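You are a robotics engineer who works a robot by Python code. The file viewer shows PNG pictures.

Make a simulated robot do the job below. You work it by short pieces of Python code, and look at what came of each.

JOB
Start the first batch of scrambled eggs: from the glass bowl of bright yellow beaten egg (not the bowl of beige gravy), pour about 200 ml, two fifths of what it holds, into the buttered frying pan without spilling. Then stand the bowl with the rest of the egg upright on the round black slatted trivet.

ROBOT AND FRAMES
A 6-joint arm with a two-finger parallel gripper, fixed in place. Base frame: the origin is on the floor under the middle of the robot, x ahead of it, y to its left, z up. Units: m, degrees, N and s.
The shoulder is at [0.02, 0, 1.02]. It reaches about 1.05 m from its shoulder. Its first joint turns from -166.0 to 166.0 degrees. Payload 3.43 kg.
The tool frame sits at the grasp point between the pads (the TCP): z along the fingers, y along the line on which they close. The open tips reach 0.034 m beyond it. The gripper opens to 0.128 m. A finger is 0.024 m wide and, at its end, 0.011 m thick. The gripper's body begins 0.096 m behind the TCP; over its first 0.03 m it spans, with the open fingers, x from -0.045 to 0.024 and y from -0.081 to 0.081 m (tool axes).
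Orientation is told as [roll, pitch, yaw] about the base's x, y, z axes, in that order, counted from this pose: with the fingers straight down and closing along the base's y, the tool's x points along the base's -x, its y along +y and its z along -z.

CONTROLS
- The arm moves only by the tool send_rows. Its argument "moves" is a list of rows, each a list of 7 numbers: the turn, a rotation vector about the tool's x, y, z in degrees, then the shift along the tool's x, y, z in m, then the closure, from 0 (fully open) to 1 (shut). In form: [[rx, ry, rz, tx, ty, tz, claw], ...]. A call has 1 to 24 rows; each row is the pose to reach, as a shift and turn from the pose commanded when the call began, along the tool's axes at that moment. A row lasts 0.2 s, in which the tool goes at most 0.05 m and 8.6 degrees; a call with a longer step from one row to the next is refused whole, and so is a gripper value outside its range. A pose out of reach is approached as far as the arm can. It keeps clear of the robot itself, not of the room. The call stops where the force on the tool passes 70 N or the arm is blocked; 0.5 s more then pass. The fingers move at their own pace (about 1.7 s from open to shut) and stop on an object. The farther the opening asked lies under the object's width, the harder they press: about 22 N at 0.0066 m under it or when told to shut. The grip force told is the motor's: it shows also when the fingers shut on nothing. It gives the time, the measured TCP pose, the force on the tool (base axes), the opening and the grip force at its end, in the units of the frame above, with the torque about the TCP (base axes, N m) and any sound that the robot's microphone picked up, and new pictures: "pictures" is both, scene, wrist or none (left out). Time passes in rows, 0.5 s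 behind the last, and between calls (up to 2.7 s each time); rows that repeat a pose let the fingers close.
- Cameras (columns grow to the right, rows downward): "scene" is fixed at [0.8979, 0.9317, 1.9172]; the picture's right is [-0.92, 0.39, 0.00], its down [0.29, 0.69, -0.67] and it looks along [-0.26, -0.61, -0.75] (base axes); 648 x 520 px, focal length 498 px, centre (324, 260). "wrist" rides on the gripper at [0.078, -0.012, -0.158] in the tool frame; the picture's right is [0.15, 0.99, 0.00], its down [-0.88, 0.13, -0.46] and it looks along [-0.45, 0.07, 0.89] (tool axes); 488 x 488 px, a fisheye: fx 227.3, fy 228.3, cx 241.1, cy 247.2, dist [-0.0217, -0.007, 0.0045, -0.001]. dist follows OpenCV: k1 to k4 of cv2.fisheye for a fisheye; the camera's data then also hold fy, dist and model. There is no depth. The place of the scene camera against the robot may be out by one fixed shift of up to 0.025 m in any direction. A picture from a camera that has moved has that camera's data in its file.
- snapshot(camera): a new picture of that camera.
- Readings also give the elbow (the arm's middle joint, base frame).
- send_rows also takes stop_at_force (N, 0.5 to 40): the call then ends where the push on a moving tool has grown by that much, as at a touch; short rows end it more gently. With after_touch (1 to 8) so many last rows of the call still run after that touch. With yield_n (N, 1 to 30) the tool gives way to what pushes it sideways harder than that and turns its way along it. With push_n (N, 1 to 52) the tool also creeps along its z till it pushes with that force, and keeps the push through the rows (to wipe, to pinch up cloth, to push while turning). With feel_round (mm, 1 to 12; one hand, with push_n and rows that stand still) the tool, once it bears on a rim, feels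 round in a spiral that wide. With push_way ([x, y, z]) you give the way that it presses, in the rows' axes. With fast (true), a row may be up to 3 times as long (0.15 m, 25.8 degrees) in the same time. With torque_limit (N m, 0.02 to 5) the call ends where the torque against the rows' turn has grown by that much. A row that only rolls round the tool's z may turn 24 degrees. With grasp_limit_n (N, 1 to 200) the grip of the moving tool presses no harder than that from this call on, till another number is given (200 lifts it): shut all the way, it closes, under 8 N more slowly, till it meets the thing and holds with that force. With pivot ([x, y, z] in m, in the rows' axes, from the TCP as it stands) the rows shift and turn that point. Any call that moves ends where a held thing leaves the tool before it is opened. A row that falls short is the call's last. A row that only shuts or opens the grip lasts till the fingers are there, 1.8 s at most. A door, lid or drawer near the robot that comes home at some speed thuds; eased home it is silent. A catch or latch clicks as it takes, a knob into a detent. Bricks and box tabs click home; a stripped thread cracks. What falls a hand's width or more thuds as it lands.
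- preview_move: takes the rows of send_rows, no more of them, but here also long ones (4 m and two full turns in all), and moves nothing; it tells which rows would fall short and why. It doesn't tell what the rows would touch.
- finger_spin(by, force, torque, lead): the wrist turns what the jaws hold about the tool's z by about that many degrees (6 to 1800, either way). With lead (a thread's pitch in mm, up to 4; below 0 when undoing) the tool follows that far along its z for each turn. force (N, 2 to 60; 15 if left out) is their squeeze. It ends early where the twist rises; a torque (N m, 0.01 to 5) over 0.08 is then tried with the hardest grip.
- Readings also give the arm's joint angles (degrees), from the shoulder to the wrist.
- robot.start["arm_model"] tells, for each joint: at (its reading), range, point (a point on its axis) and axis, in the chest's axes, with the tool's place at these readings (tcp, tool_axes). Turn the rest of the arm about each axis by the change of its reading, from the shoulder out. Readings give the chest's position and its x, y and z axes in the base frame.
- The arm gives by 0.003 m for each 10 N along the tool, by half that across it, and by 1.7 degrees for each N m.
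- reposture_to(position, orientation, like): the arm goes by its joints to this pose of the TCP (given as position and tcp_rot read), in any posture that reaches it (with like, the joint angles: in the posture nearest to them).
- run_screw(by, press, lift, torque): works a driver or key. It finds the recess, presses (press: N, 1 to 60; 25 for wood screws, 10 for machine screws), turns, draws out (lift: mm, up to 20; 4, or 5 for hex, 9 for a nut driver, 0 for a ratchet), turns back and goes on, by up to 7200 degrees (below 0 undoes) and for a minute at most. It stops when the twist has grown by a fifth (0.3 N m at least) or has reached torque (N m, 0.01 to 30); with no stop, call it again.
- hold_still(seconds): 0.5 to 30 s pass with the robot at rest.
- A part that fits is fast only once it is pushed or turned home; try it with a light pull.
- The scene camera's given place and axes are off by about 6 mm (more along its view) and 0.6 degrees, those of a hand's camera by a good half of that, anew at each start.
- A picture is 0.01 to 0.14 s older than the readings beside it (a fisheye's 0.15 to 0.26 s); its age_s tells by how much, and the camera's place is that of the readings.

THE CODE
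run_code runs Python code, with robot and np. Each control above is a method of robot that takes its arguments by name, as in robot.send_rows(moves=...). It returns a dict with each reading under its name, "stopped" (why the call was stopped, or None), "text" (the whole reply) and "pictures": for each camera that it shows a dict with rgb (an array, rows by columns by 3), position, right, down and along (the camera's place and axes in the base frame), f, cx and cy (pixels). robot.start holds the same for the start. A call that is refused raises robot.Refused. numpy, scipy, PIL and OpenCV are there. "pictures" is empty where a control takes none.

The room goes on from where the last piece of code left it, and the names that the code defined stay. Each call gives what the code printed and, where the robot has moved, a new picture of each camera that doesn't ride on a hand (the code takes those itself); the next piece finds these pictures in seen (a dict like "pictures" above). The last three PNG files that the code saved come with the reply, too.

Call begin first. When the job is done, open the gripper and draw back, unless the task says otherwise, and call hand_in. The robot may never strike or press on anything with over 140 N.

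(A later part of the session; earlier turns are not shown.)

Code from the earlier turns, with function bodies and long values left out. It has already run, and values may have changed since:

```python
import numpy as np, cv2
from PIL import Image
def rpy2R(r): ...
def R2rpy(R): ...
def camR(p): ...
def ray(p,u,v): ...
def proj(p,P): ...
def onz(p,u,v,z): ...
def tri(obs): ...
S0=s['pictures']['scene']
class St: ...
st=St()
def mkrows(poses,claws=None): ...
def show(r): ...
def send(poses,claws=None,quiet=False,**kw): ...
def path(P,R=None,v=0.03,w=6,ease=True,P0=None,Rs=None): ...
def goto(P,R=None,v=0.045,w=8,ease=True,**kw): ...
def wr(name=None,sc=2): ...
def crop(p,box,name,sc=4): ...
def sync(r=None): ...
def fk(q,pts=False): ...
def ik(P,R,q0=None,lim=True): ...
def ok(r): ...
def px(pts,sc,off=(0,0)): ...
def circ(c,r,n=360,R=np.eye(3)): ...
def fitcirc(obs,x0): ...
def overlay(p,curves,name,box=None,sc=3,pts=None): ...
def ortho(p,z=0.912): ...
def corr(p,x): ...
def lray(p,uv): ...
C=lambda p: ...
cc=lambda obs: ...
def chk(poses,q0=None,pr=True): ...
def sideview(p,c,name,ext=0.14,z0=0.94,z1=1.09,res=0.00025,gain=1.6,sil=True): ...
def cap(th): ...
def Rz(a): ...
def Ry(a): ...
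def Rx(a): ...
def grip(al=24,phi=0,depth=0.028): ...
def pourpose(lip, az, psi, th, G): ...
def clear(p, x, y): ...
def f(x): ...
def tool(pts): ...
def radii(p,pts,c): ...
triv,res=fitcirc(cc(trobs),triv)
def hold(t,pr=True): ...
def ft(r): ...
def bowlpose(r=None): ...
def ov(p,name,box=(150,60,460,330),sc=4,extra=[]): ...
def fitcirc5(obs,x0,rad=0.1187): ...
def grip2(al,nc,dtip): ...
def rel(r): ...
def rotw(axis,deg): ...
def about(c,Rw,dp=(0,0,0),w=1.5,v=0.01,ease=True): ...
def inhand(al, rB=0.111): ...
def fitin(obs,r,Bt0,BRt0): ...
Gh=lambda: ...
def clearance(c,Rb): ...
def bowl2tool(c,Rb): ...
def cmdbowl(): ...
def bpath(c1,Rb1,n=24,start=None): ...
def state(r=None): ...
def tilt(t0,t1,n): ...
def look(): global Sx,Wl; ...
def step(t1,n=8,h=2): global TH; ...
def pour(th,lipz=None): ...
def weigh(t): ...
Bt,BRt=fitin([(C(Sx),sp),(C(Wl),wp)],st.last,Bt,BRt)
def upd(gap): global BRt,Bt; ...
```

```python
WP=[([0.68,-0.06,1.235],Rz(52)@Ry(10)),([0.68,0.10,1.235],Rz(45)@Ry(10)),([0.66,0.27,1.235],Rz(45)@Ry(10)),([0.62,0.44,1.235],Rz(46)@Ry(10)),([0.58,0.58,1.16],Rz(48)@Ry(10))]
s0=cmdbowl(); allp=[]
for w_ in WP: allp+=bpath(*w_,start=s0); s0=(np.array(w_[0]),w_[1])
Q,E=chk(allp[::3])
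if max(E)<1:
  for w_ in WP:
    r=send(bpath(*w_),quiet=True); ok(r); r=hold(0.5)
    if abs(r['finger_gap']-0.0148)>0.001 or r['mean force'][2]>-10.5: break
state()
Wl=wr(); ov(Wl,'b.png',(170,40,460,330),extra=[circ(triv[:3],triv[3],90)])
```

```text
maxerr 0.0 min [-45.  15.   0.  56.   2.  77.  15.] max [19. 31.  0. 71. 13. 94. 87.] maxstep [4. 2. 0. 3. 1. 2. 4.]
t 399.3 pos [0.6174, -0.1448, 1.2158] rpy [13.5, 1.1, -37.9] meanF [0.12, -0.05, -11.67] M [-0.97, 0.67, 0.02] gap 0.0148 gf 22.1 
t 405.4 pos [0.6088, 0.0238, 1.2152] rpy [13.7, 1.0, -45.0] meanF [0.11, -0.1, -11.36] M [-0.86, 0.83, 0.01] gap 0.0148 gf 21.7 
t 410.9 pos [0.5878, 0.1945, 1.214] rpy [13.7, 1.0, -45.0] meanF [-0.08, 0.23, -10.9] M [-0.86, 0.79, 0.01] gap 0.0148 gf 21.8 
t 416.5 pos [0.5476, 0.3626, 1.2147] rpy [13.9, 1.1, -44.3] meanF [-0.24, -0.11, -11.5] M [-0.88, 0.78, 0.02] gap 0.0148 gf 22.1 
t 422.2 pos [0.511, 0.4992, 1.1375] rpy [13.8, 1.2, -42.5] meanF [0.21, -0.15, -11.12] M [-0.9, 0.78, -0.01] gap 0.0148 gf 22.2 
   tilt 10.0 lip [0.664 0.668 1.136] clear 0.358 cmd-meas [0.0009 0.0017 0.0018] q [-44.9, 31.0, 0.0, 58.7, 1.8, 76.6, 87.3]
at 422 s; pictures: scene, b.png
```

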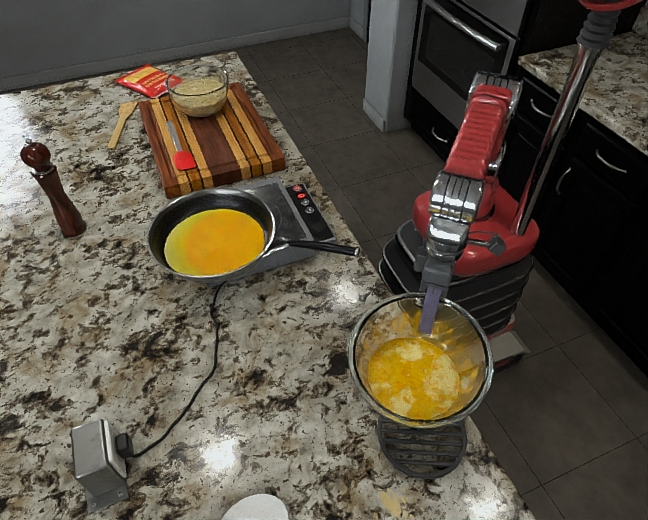

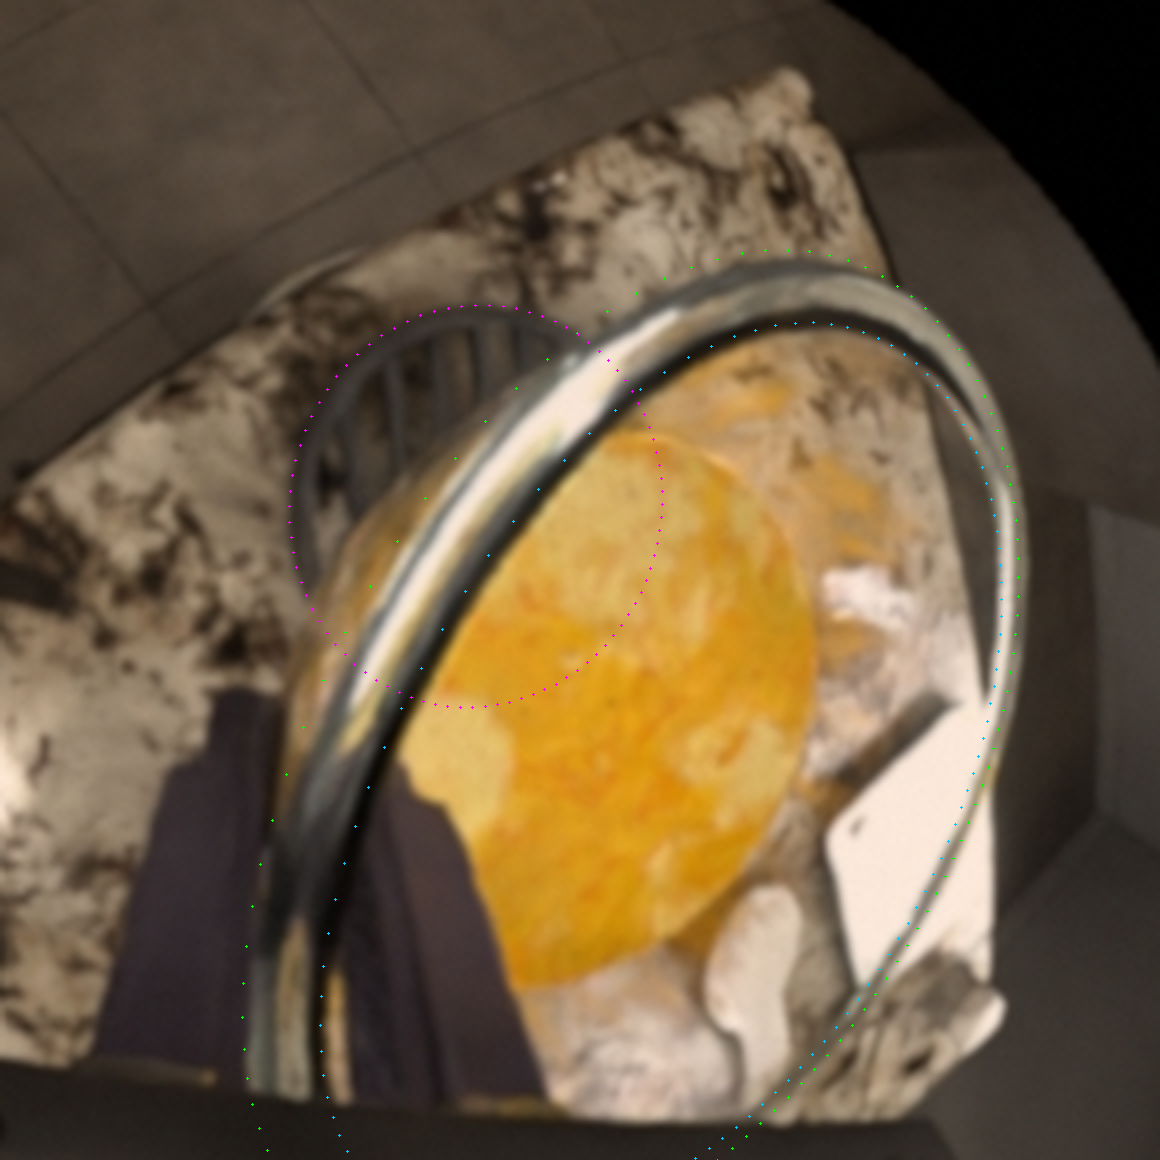

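```python
sync()
r=send(bpath([triv[0],triv[1],1.065],Rz(48)@Ry(1.5)),quiet=True); ok(r); r=hold(1.5); ft(r); state()
Wl=wr(); ov(Wl,'b.png',(170,40,460,330),extra=[circ(triv[:3],triv[3],90)])
Sx=robot.snapshot(camera='scene')['pictures']['scene']; c,Rb=bowlpose(); print(c,Rb[:,2])
overlay(C(Sx),[circ(c,0.1187,90,Rb),circ(triv[:3],triv[3],60)],'a.png',(340,320,540,510),5)
```

```text
t 428.6 pos [0.5052, 0.5521, 1.0292] rpy [21.9, 1.0, -41.8] meanF [0.14, -0.12, -11.46] M [-0.91, 0.74, 0.0] gap 0.0148 gf 21.9 
   tool F [-0.38 -4.27 10.63] tool M [ 1.17 -0.06 -0.  ]
   tilt 1.9 lip [0.651 0.724 1.06 ] clear 0.388 cmd-meas [-0.0008  0.0012 -0.0001] q [-48.5, 31.9, 0.0, 74.2, 1.0, 52.0, 90.1]
[0.5703 0.6286 1.0644] [0.0219 0.0257 0.9994]
at 429 s; pictures: scene, b.png, a.png
```

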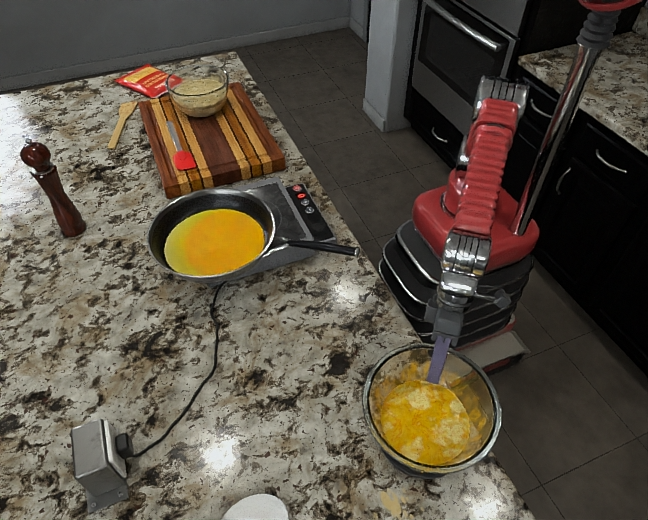

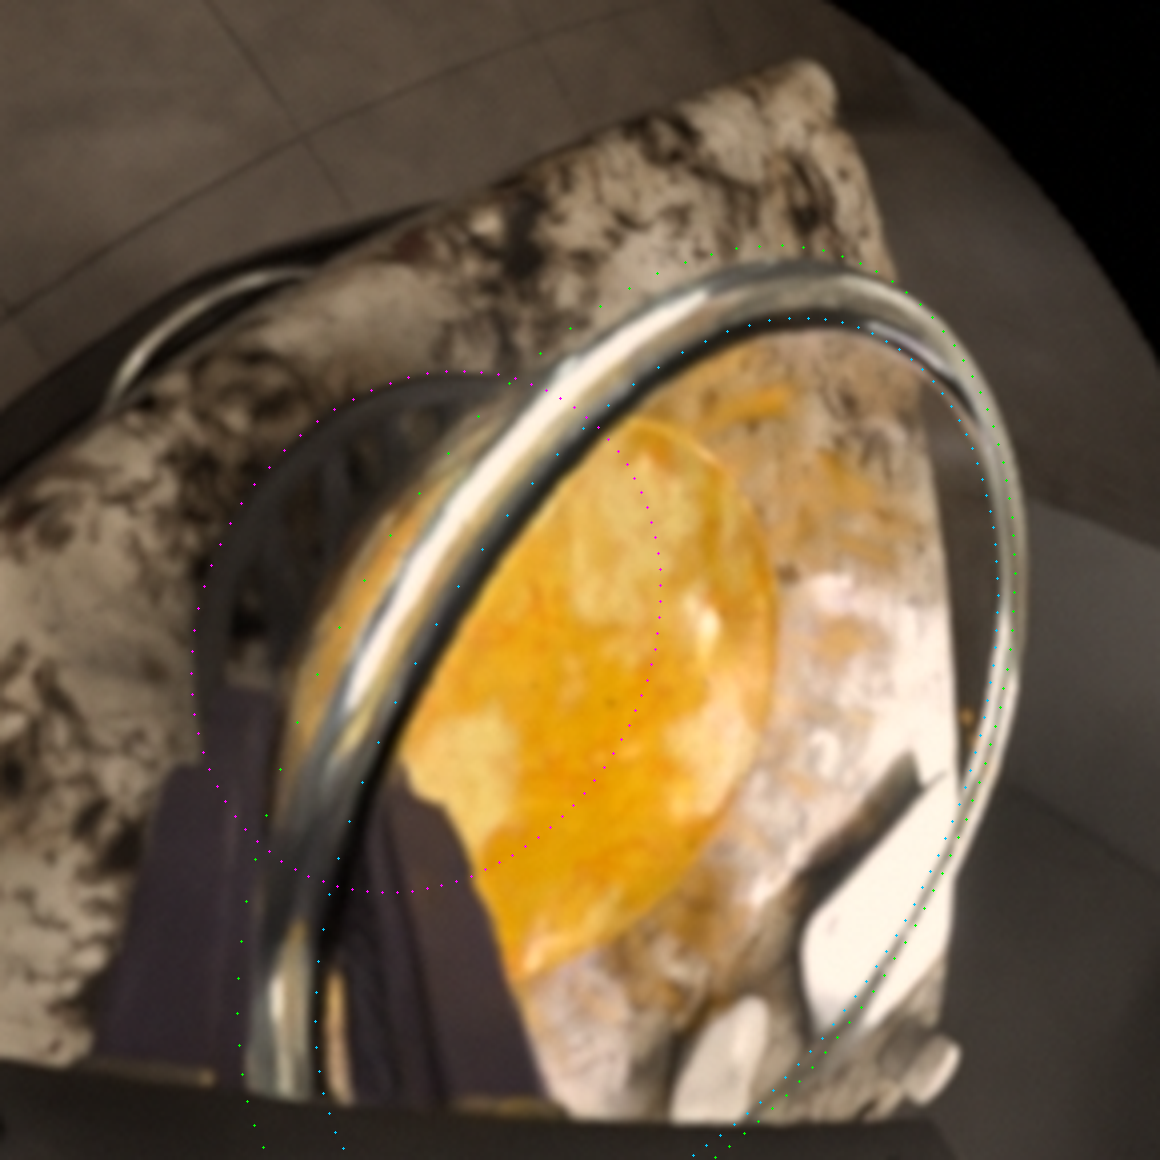

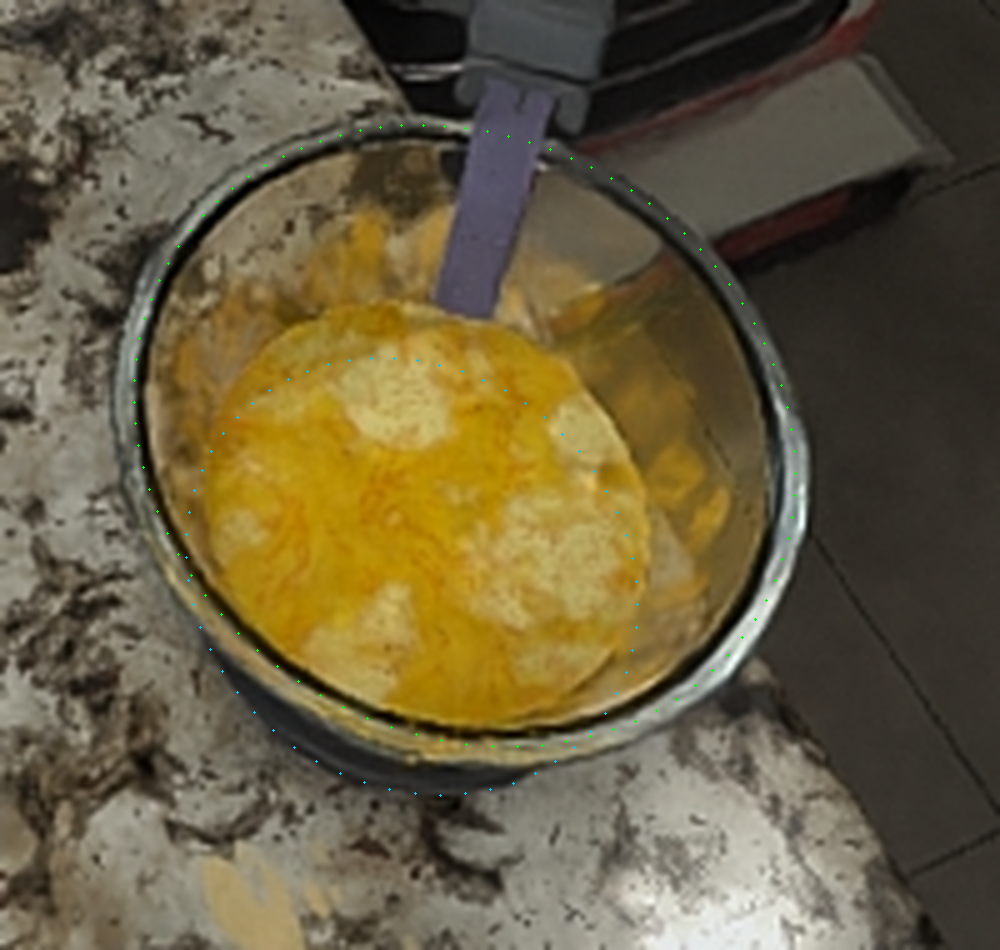

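```python
c,Rb=cmdbowl()
Rn=rpy2R([23.3,0.5,-42]); Pn=np.array([triv[0],triv[1],1.05])-Rn@Bt
r=send(path(Pn,Rn,v=0.003,w=0.5),quiet=True); r=hold(1); state(); sync()
r=send(path(st.p-[0,0,0.024],v=0.0011,ease=False),stop_at_force=3); r=hold(1.5); ft(r); print(bowlpose()[0])
```

```text
t 431.8 pos [0.5059, 0.5553, 1.0161] rpy [22.9, 0.1, -41.8] meanF [-0.09, -0.17, -11.39] M [-0.91, 0.75, -0.02] gap 0.0148 gf 22.0 
   tilt 1.3 lip [0.562 0.756 1.05 ] clear 0.390 cmd-meas [-0.0008 -0.0018 -0.0037] q [-48.8, 32.0, 0.0, 76.5, -0.2, 48.6, 90.8]
t 436.4 pos [0.5058, 0.5542, 0.9908] rpy [23.8, 0.3, -41.8] F [0.0, -0.6, -7.6] M [-0.54, 0.6, -0.01] gap 0.0148 gf 22.0 q [-48.7, 32.4, 0.0, 79.4, 0.2, 44.5, 90.5] stopped None
t 437.9 pos [0.5057, 0.554, 0.9906] rpy [23.8, 0.4, -41.8] meanF [0.39, 0.29, -8.14] M [-0.52, 0.59, -0.03] gap 0.0148 gf 22.3 
   tool F [-0.15 -2.85  7.64] tool M [0.78 0.07 0.07]
[0.5697 0.6298 1.029 ]
at 438 s; pictures: scene
```

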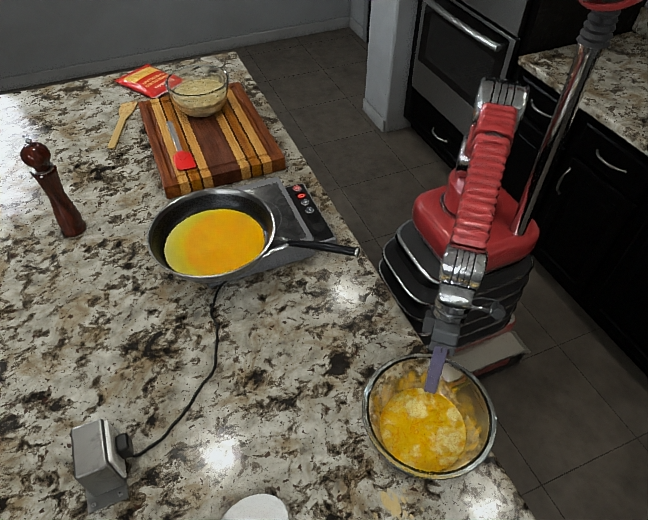

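```python
for i in range(7):
    r=send(path(st.p-[0,0,0.001],v=0.0006,ease=False),quiet=True); r=hold(1); ft(r)
    if r['mean force'][2]>-2.0: break
state()
```

```text
t 439.6 pos [0.5047, 0.5543, 0.9907] rpy [24.0, 0.5, -41.8] meanF [0.84, -0.54, -3.71] M [-0.49, 0.5, -0.05] gap 0.0148 gf 21.6 
   tool F [-1.02 -1.36  3.45] tool M [0.7  0.02 0.07]
t 441.1 pos [0.5055, 0.5536, 0.9908] rpy [24.2, 0.6, -41.6] meanF [-1.41, 1.92, -0.83] M [-0.3, 0.43, 0.11] gap 0.0147 gf 21.9 
   tool F [2.32 0.11 0.98] tool M [ 0.51  0.15 -0.05]
   tilt 0.6 lip [0.444 0.635 1.029] clear 0.389 cmd-meas [ 0.0004  0.0017 -0.0007] q [-48.7, 32.1, 0.0, 80.0, 0.6, 43.6, 90.0]
at 441 s; pictures: scene
```

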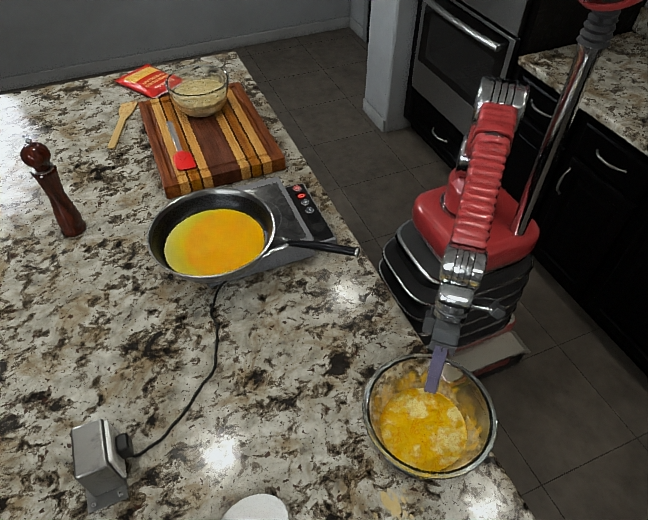

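```python
T2=Rz(48)[:,1]
r=send(path(st.p,rotw(T2,0.7)@st.R,w=0.25,ease=False),quiet=True); r=hold(1); ft(r)
cl=[1-g_/0.128 for g_ in np.linspace(0.011,0.036,8)]
r=send([(st.p,st.R)]*8,claws=cl); print(r['text']); r=hold(1); ft(r); sync()
if np.linalg.norm(r['mean force'])<1:
    r=send(path(st.p-st.R[:,2]*0.11,v=0.005,ease=False),stop_at_force=3); sync()
Wl=wr('b.png')
```

```text
t 442.9 pos [0.5058, 0.5539, 0.9913] rpy [23.7, 0.4, -41.6] meanF [0.93, 0.85, -0.49] M [-0.19, 0.43, -0.04] gap 0.0147 gf 21.8 
   tool F [-0.13  0.95  0.95] tool M [0.43 0.16 0.12]
t 446.4 pos [0.503, 0.5498, 0.99] rpy [22.6, 0.2, -41.6] F [0.4, 0.7, 0.0] M [-0.07, -0.03, -0.01] gap 0.0359 gf 0.0 q [-48.7, 32.4, 0.0, 79.2, 0.0, 45.7, 90.3] stopped None
time: 446.4
position: [0.503, 0.5498, 0.99]
tcp_rot: [22.6, 0.2, -41.6]
contact_force: [0.4, 0.7, 0.0]
mean force: [0.01, 0.14, -1.46]
moment: [-0.07, -0.03, -0.01]
finger_gap: 0.0359
grasp_force: 0.0
joint angles: [-48.7, 32.4, 0.0, 79.2, 0.0, 45.7, 90.3]
elbow: [0.1827, 0.1881, 1.3345]
joints allow a turn about the tool's z of: [80.0, -260.0]
chest position: [0.0001, 0.0006, 1.0181]
chest axes: [[1.0, 0.0, -0.0003], [0.0, 1.0, -0.0001], [0.0003, 0.0001, 1.0]]
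t 447.4 pos [0.5031, 0.5498, 0.99] rpy [22.6, 0.2, -41.6] meanF [0.13, 0.14, 0.1] M [0.0, 0.03, 0.01] gap 0.0359 gf 0.1 
   tool F [-0.    0.21 -0.02] tool M [ 0.02  0.02 -0.  ]
t 452.2 pos [0.4786, 0.5233, 1.0892] rpy [22.6, 0.2, -41.6] F [-0.2, 0.0, -0.5] M [0.01, -0.02, 0.0] gap 0.0359 gf 0.1 q [-48.7, 23.8, 0.0, 78.4, 0.0, 55.1, 90.3] stopped None
at 452 s; pictures: scene, b.png
```

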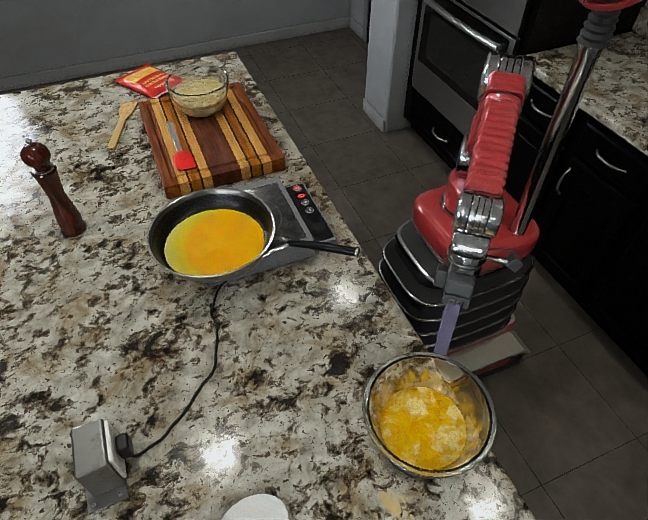

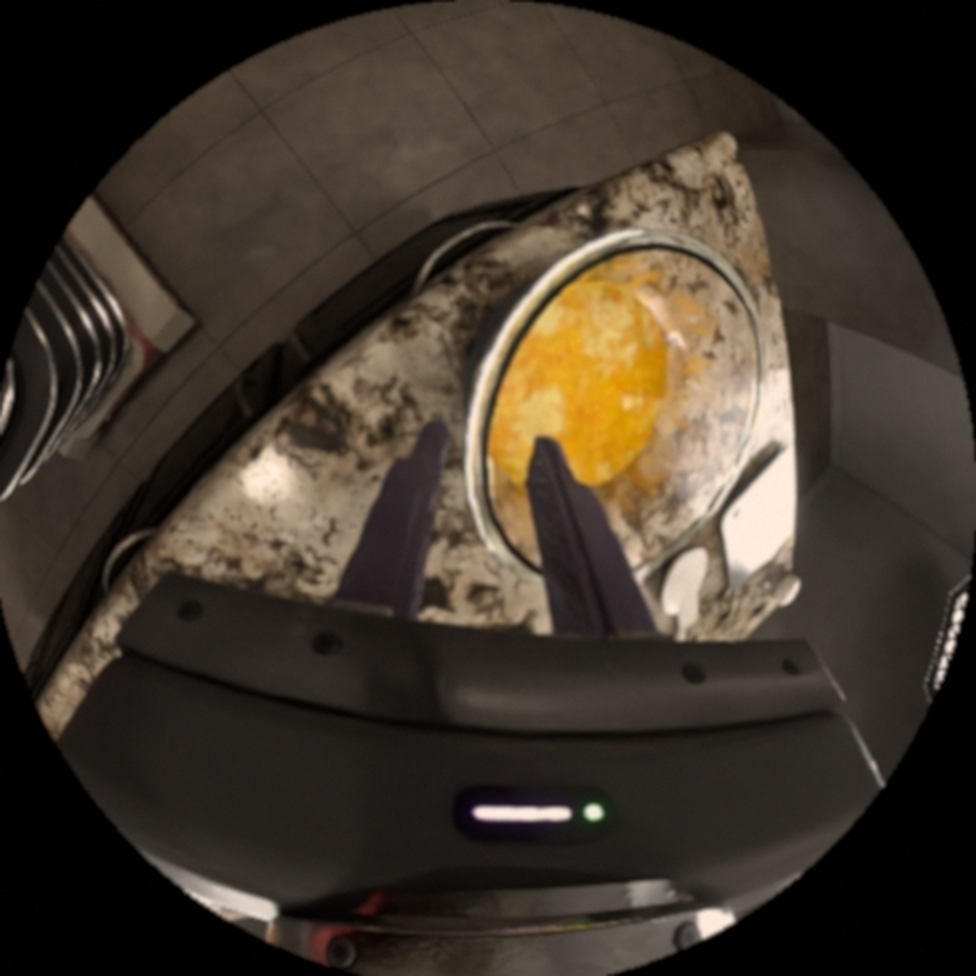

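```python
r=goto([0.40,0.42,1.22],rpy2R([0,-35,46]),v=0.03,w=7); ok(r); sync()
r=send([(st.p,st.R)]*6,claws=[0.0]*6); r=hold(2)
Wf=wr(); Sf=robot.snapshot(camera='scene')['pictures']['scene']
cF=[triv[0],triv[1],1.030]
overlay(C(Wf),[circ(cF,0.1187,90),circ(triv[:3],triv[3],60)],'b.png',(140,110,350,300),5)
d=np.abs(cv2.GaussianBlur(Sf['rgb'],(0,0),1).astype(int)-cv2.GaussianBlur(S0['rgb'],(0,0),1)).sum(2)
Image.fromarray(np.clip(d*2,0,255).astype(np.uint8)).resize((972,780)).save('c.png')
crop(Sf,(130,150,380,310),'a.png',4)
```

```text
t 456.6 pos [0.3982, 0.4188, 1.2218] rpy [0.3, -35.0, 46.0] F [-0.7, -0.3, 0.4] M [0.0, 0.02, 0.01] gap 0.0359 gf 0.2 q [-48.4, -3.2, 0.0, 97.7, -1.6, 50.6, 3.1] stopped None
t 459.4 pos [0.3982, 0.4187, 1.2216] rpy [0.2, -35.0, 45.9] F [-0.4, -0.6, 0.2] M [0.0, -0.03, 0.01] gap 0.1278 gf 0.1 q [-48.4, -3.2, 0.0, 97.7, -1.6, 50.6, 3.0] stopped None
t 461.4 pos [0.3982, 0.4187, 1.2216] rpy [0.2, -35.0, 45.9] meanF [0.11, -0.12, -0.1] M [0.0, 0.04, 0.0] gap 0.1278 gf 0.0
at 461 s; pictures: scene, b.png, c.png, a.png
```

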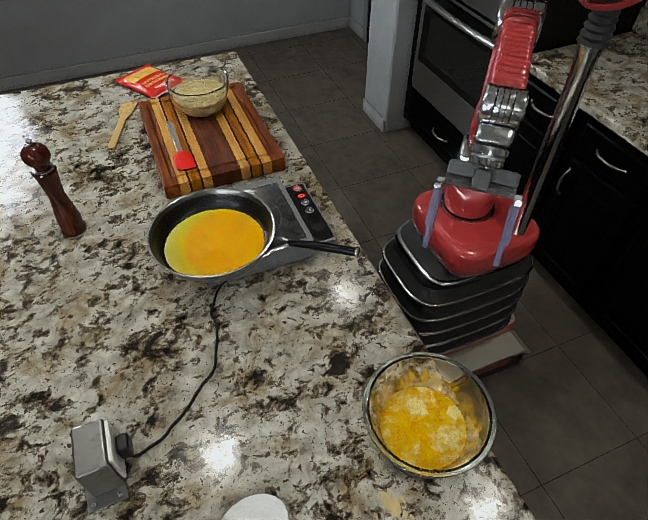

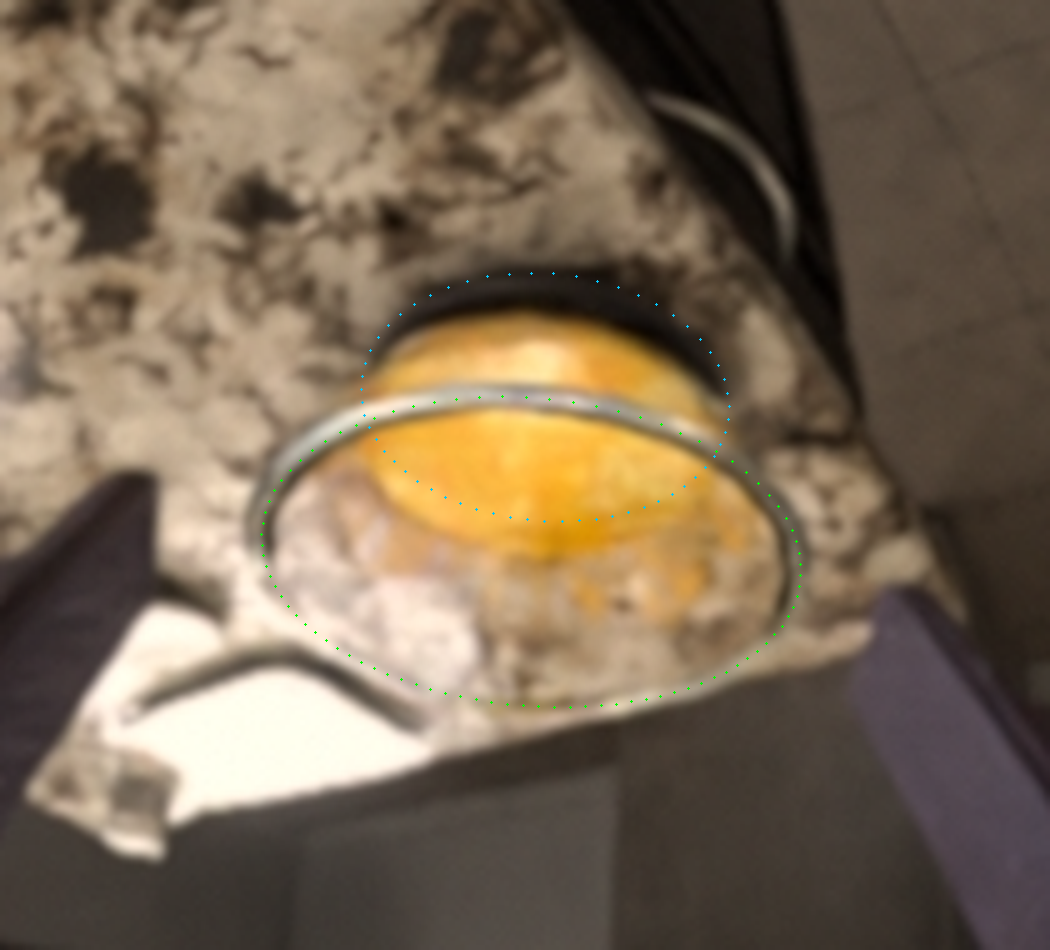

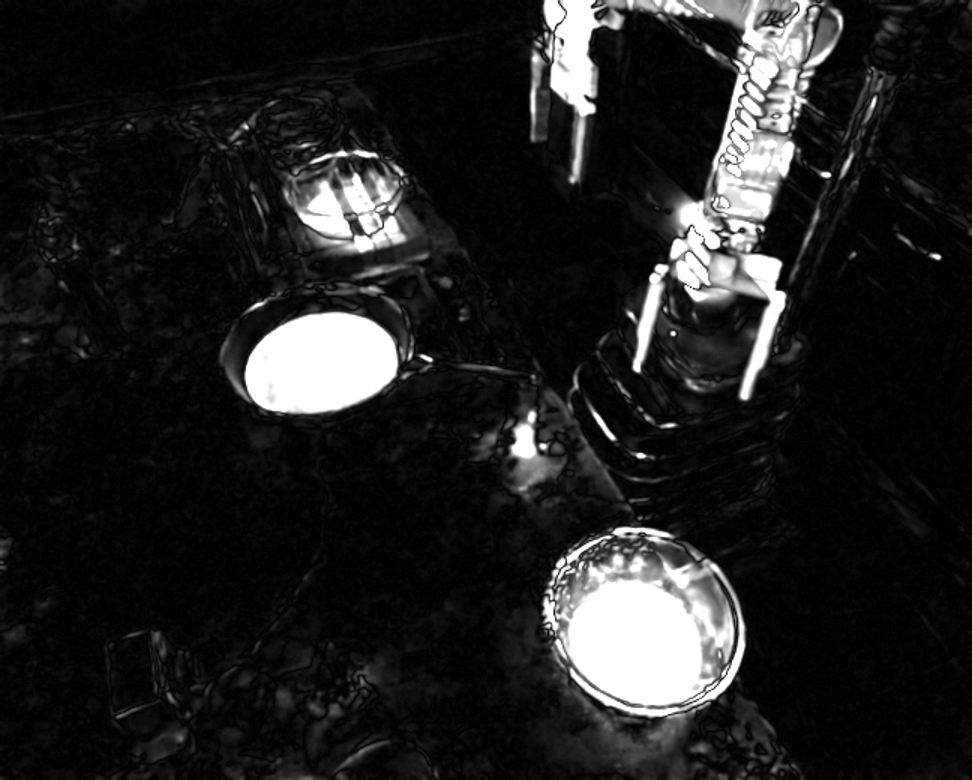

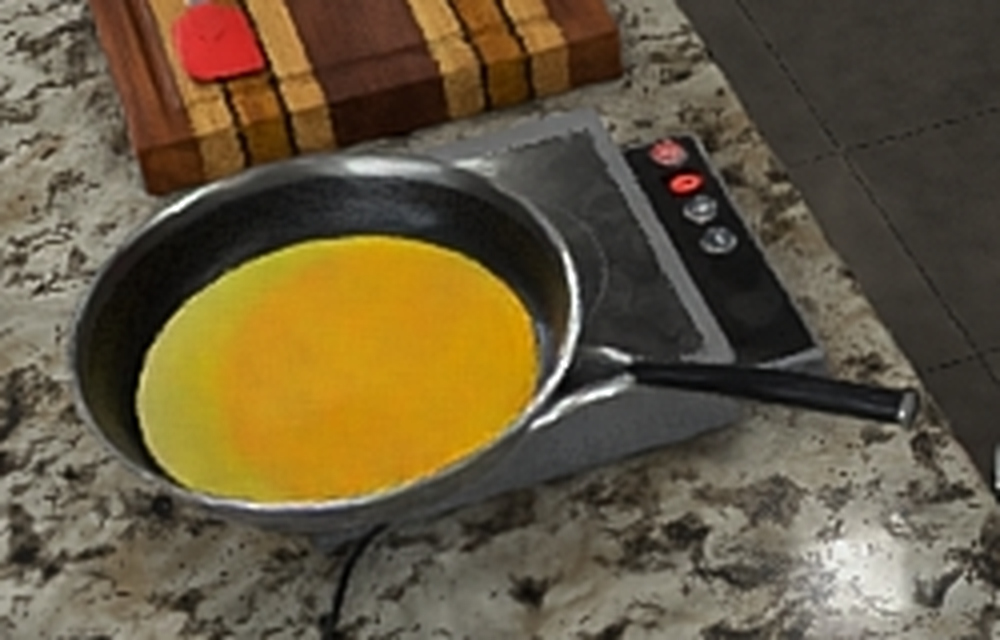

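Request:
hand_in()

```text
Handed in.
```

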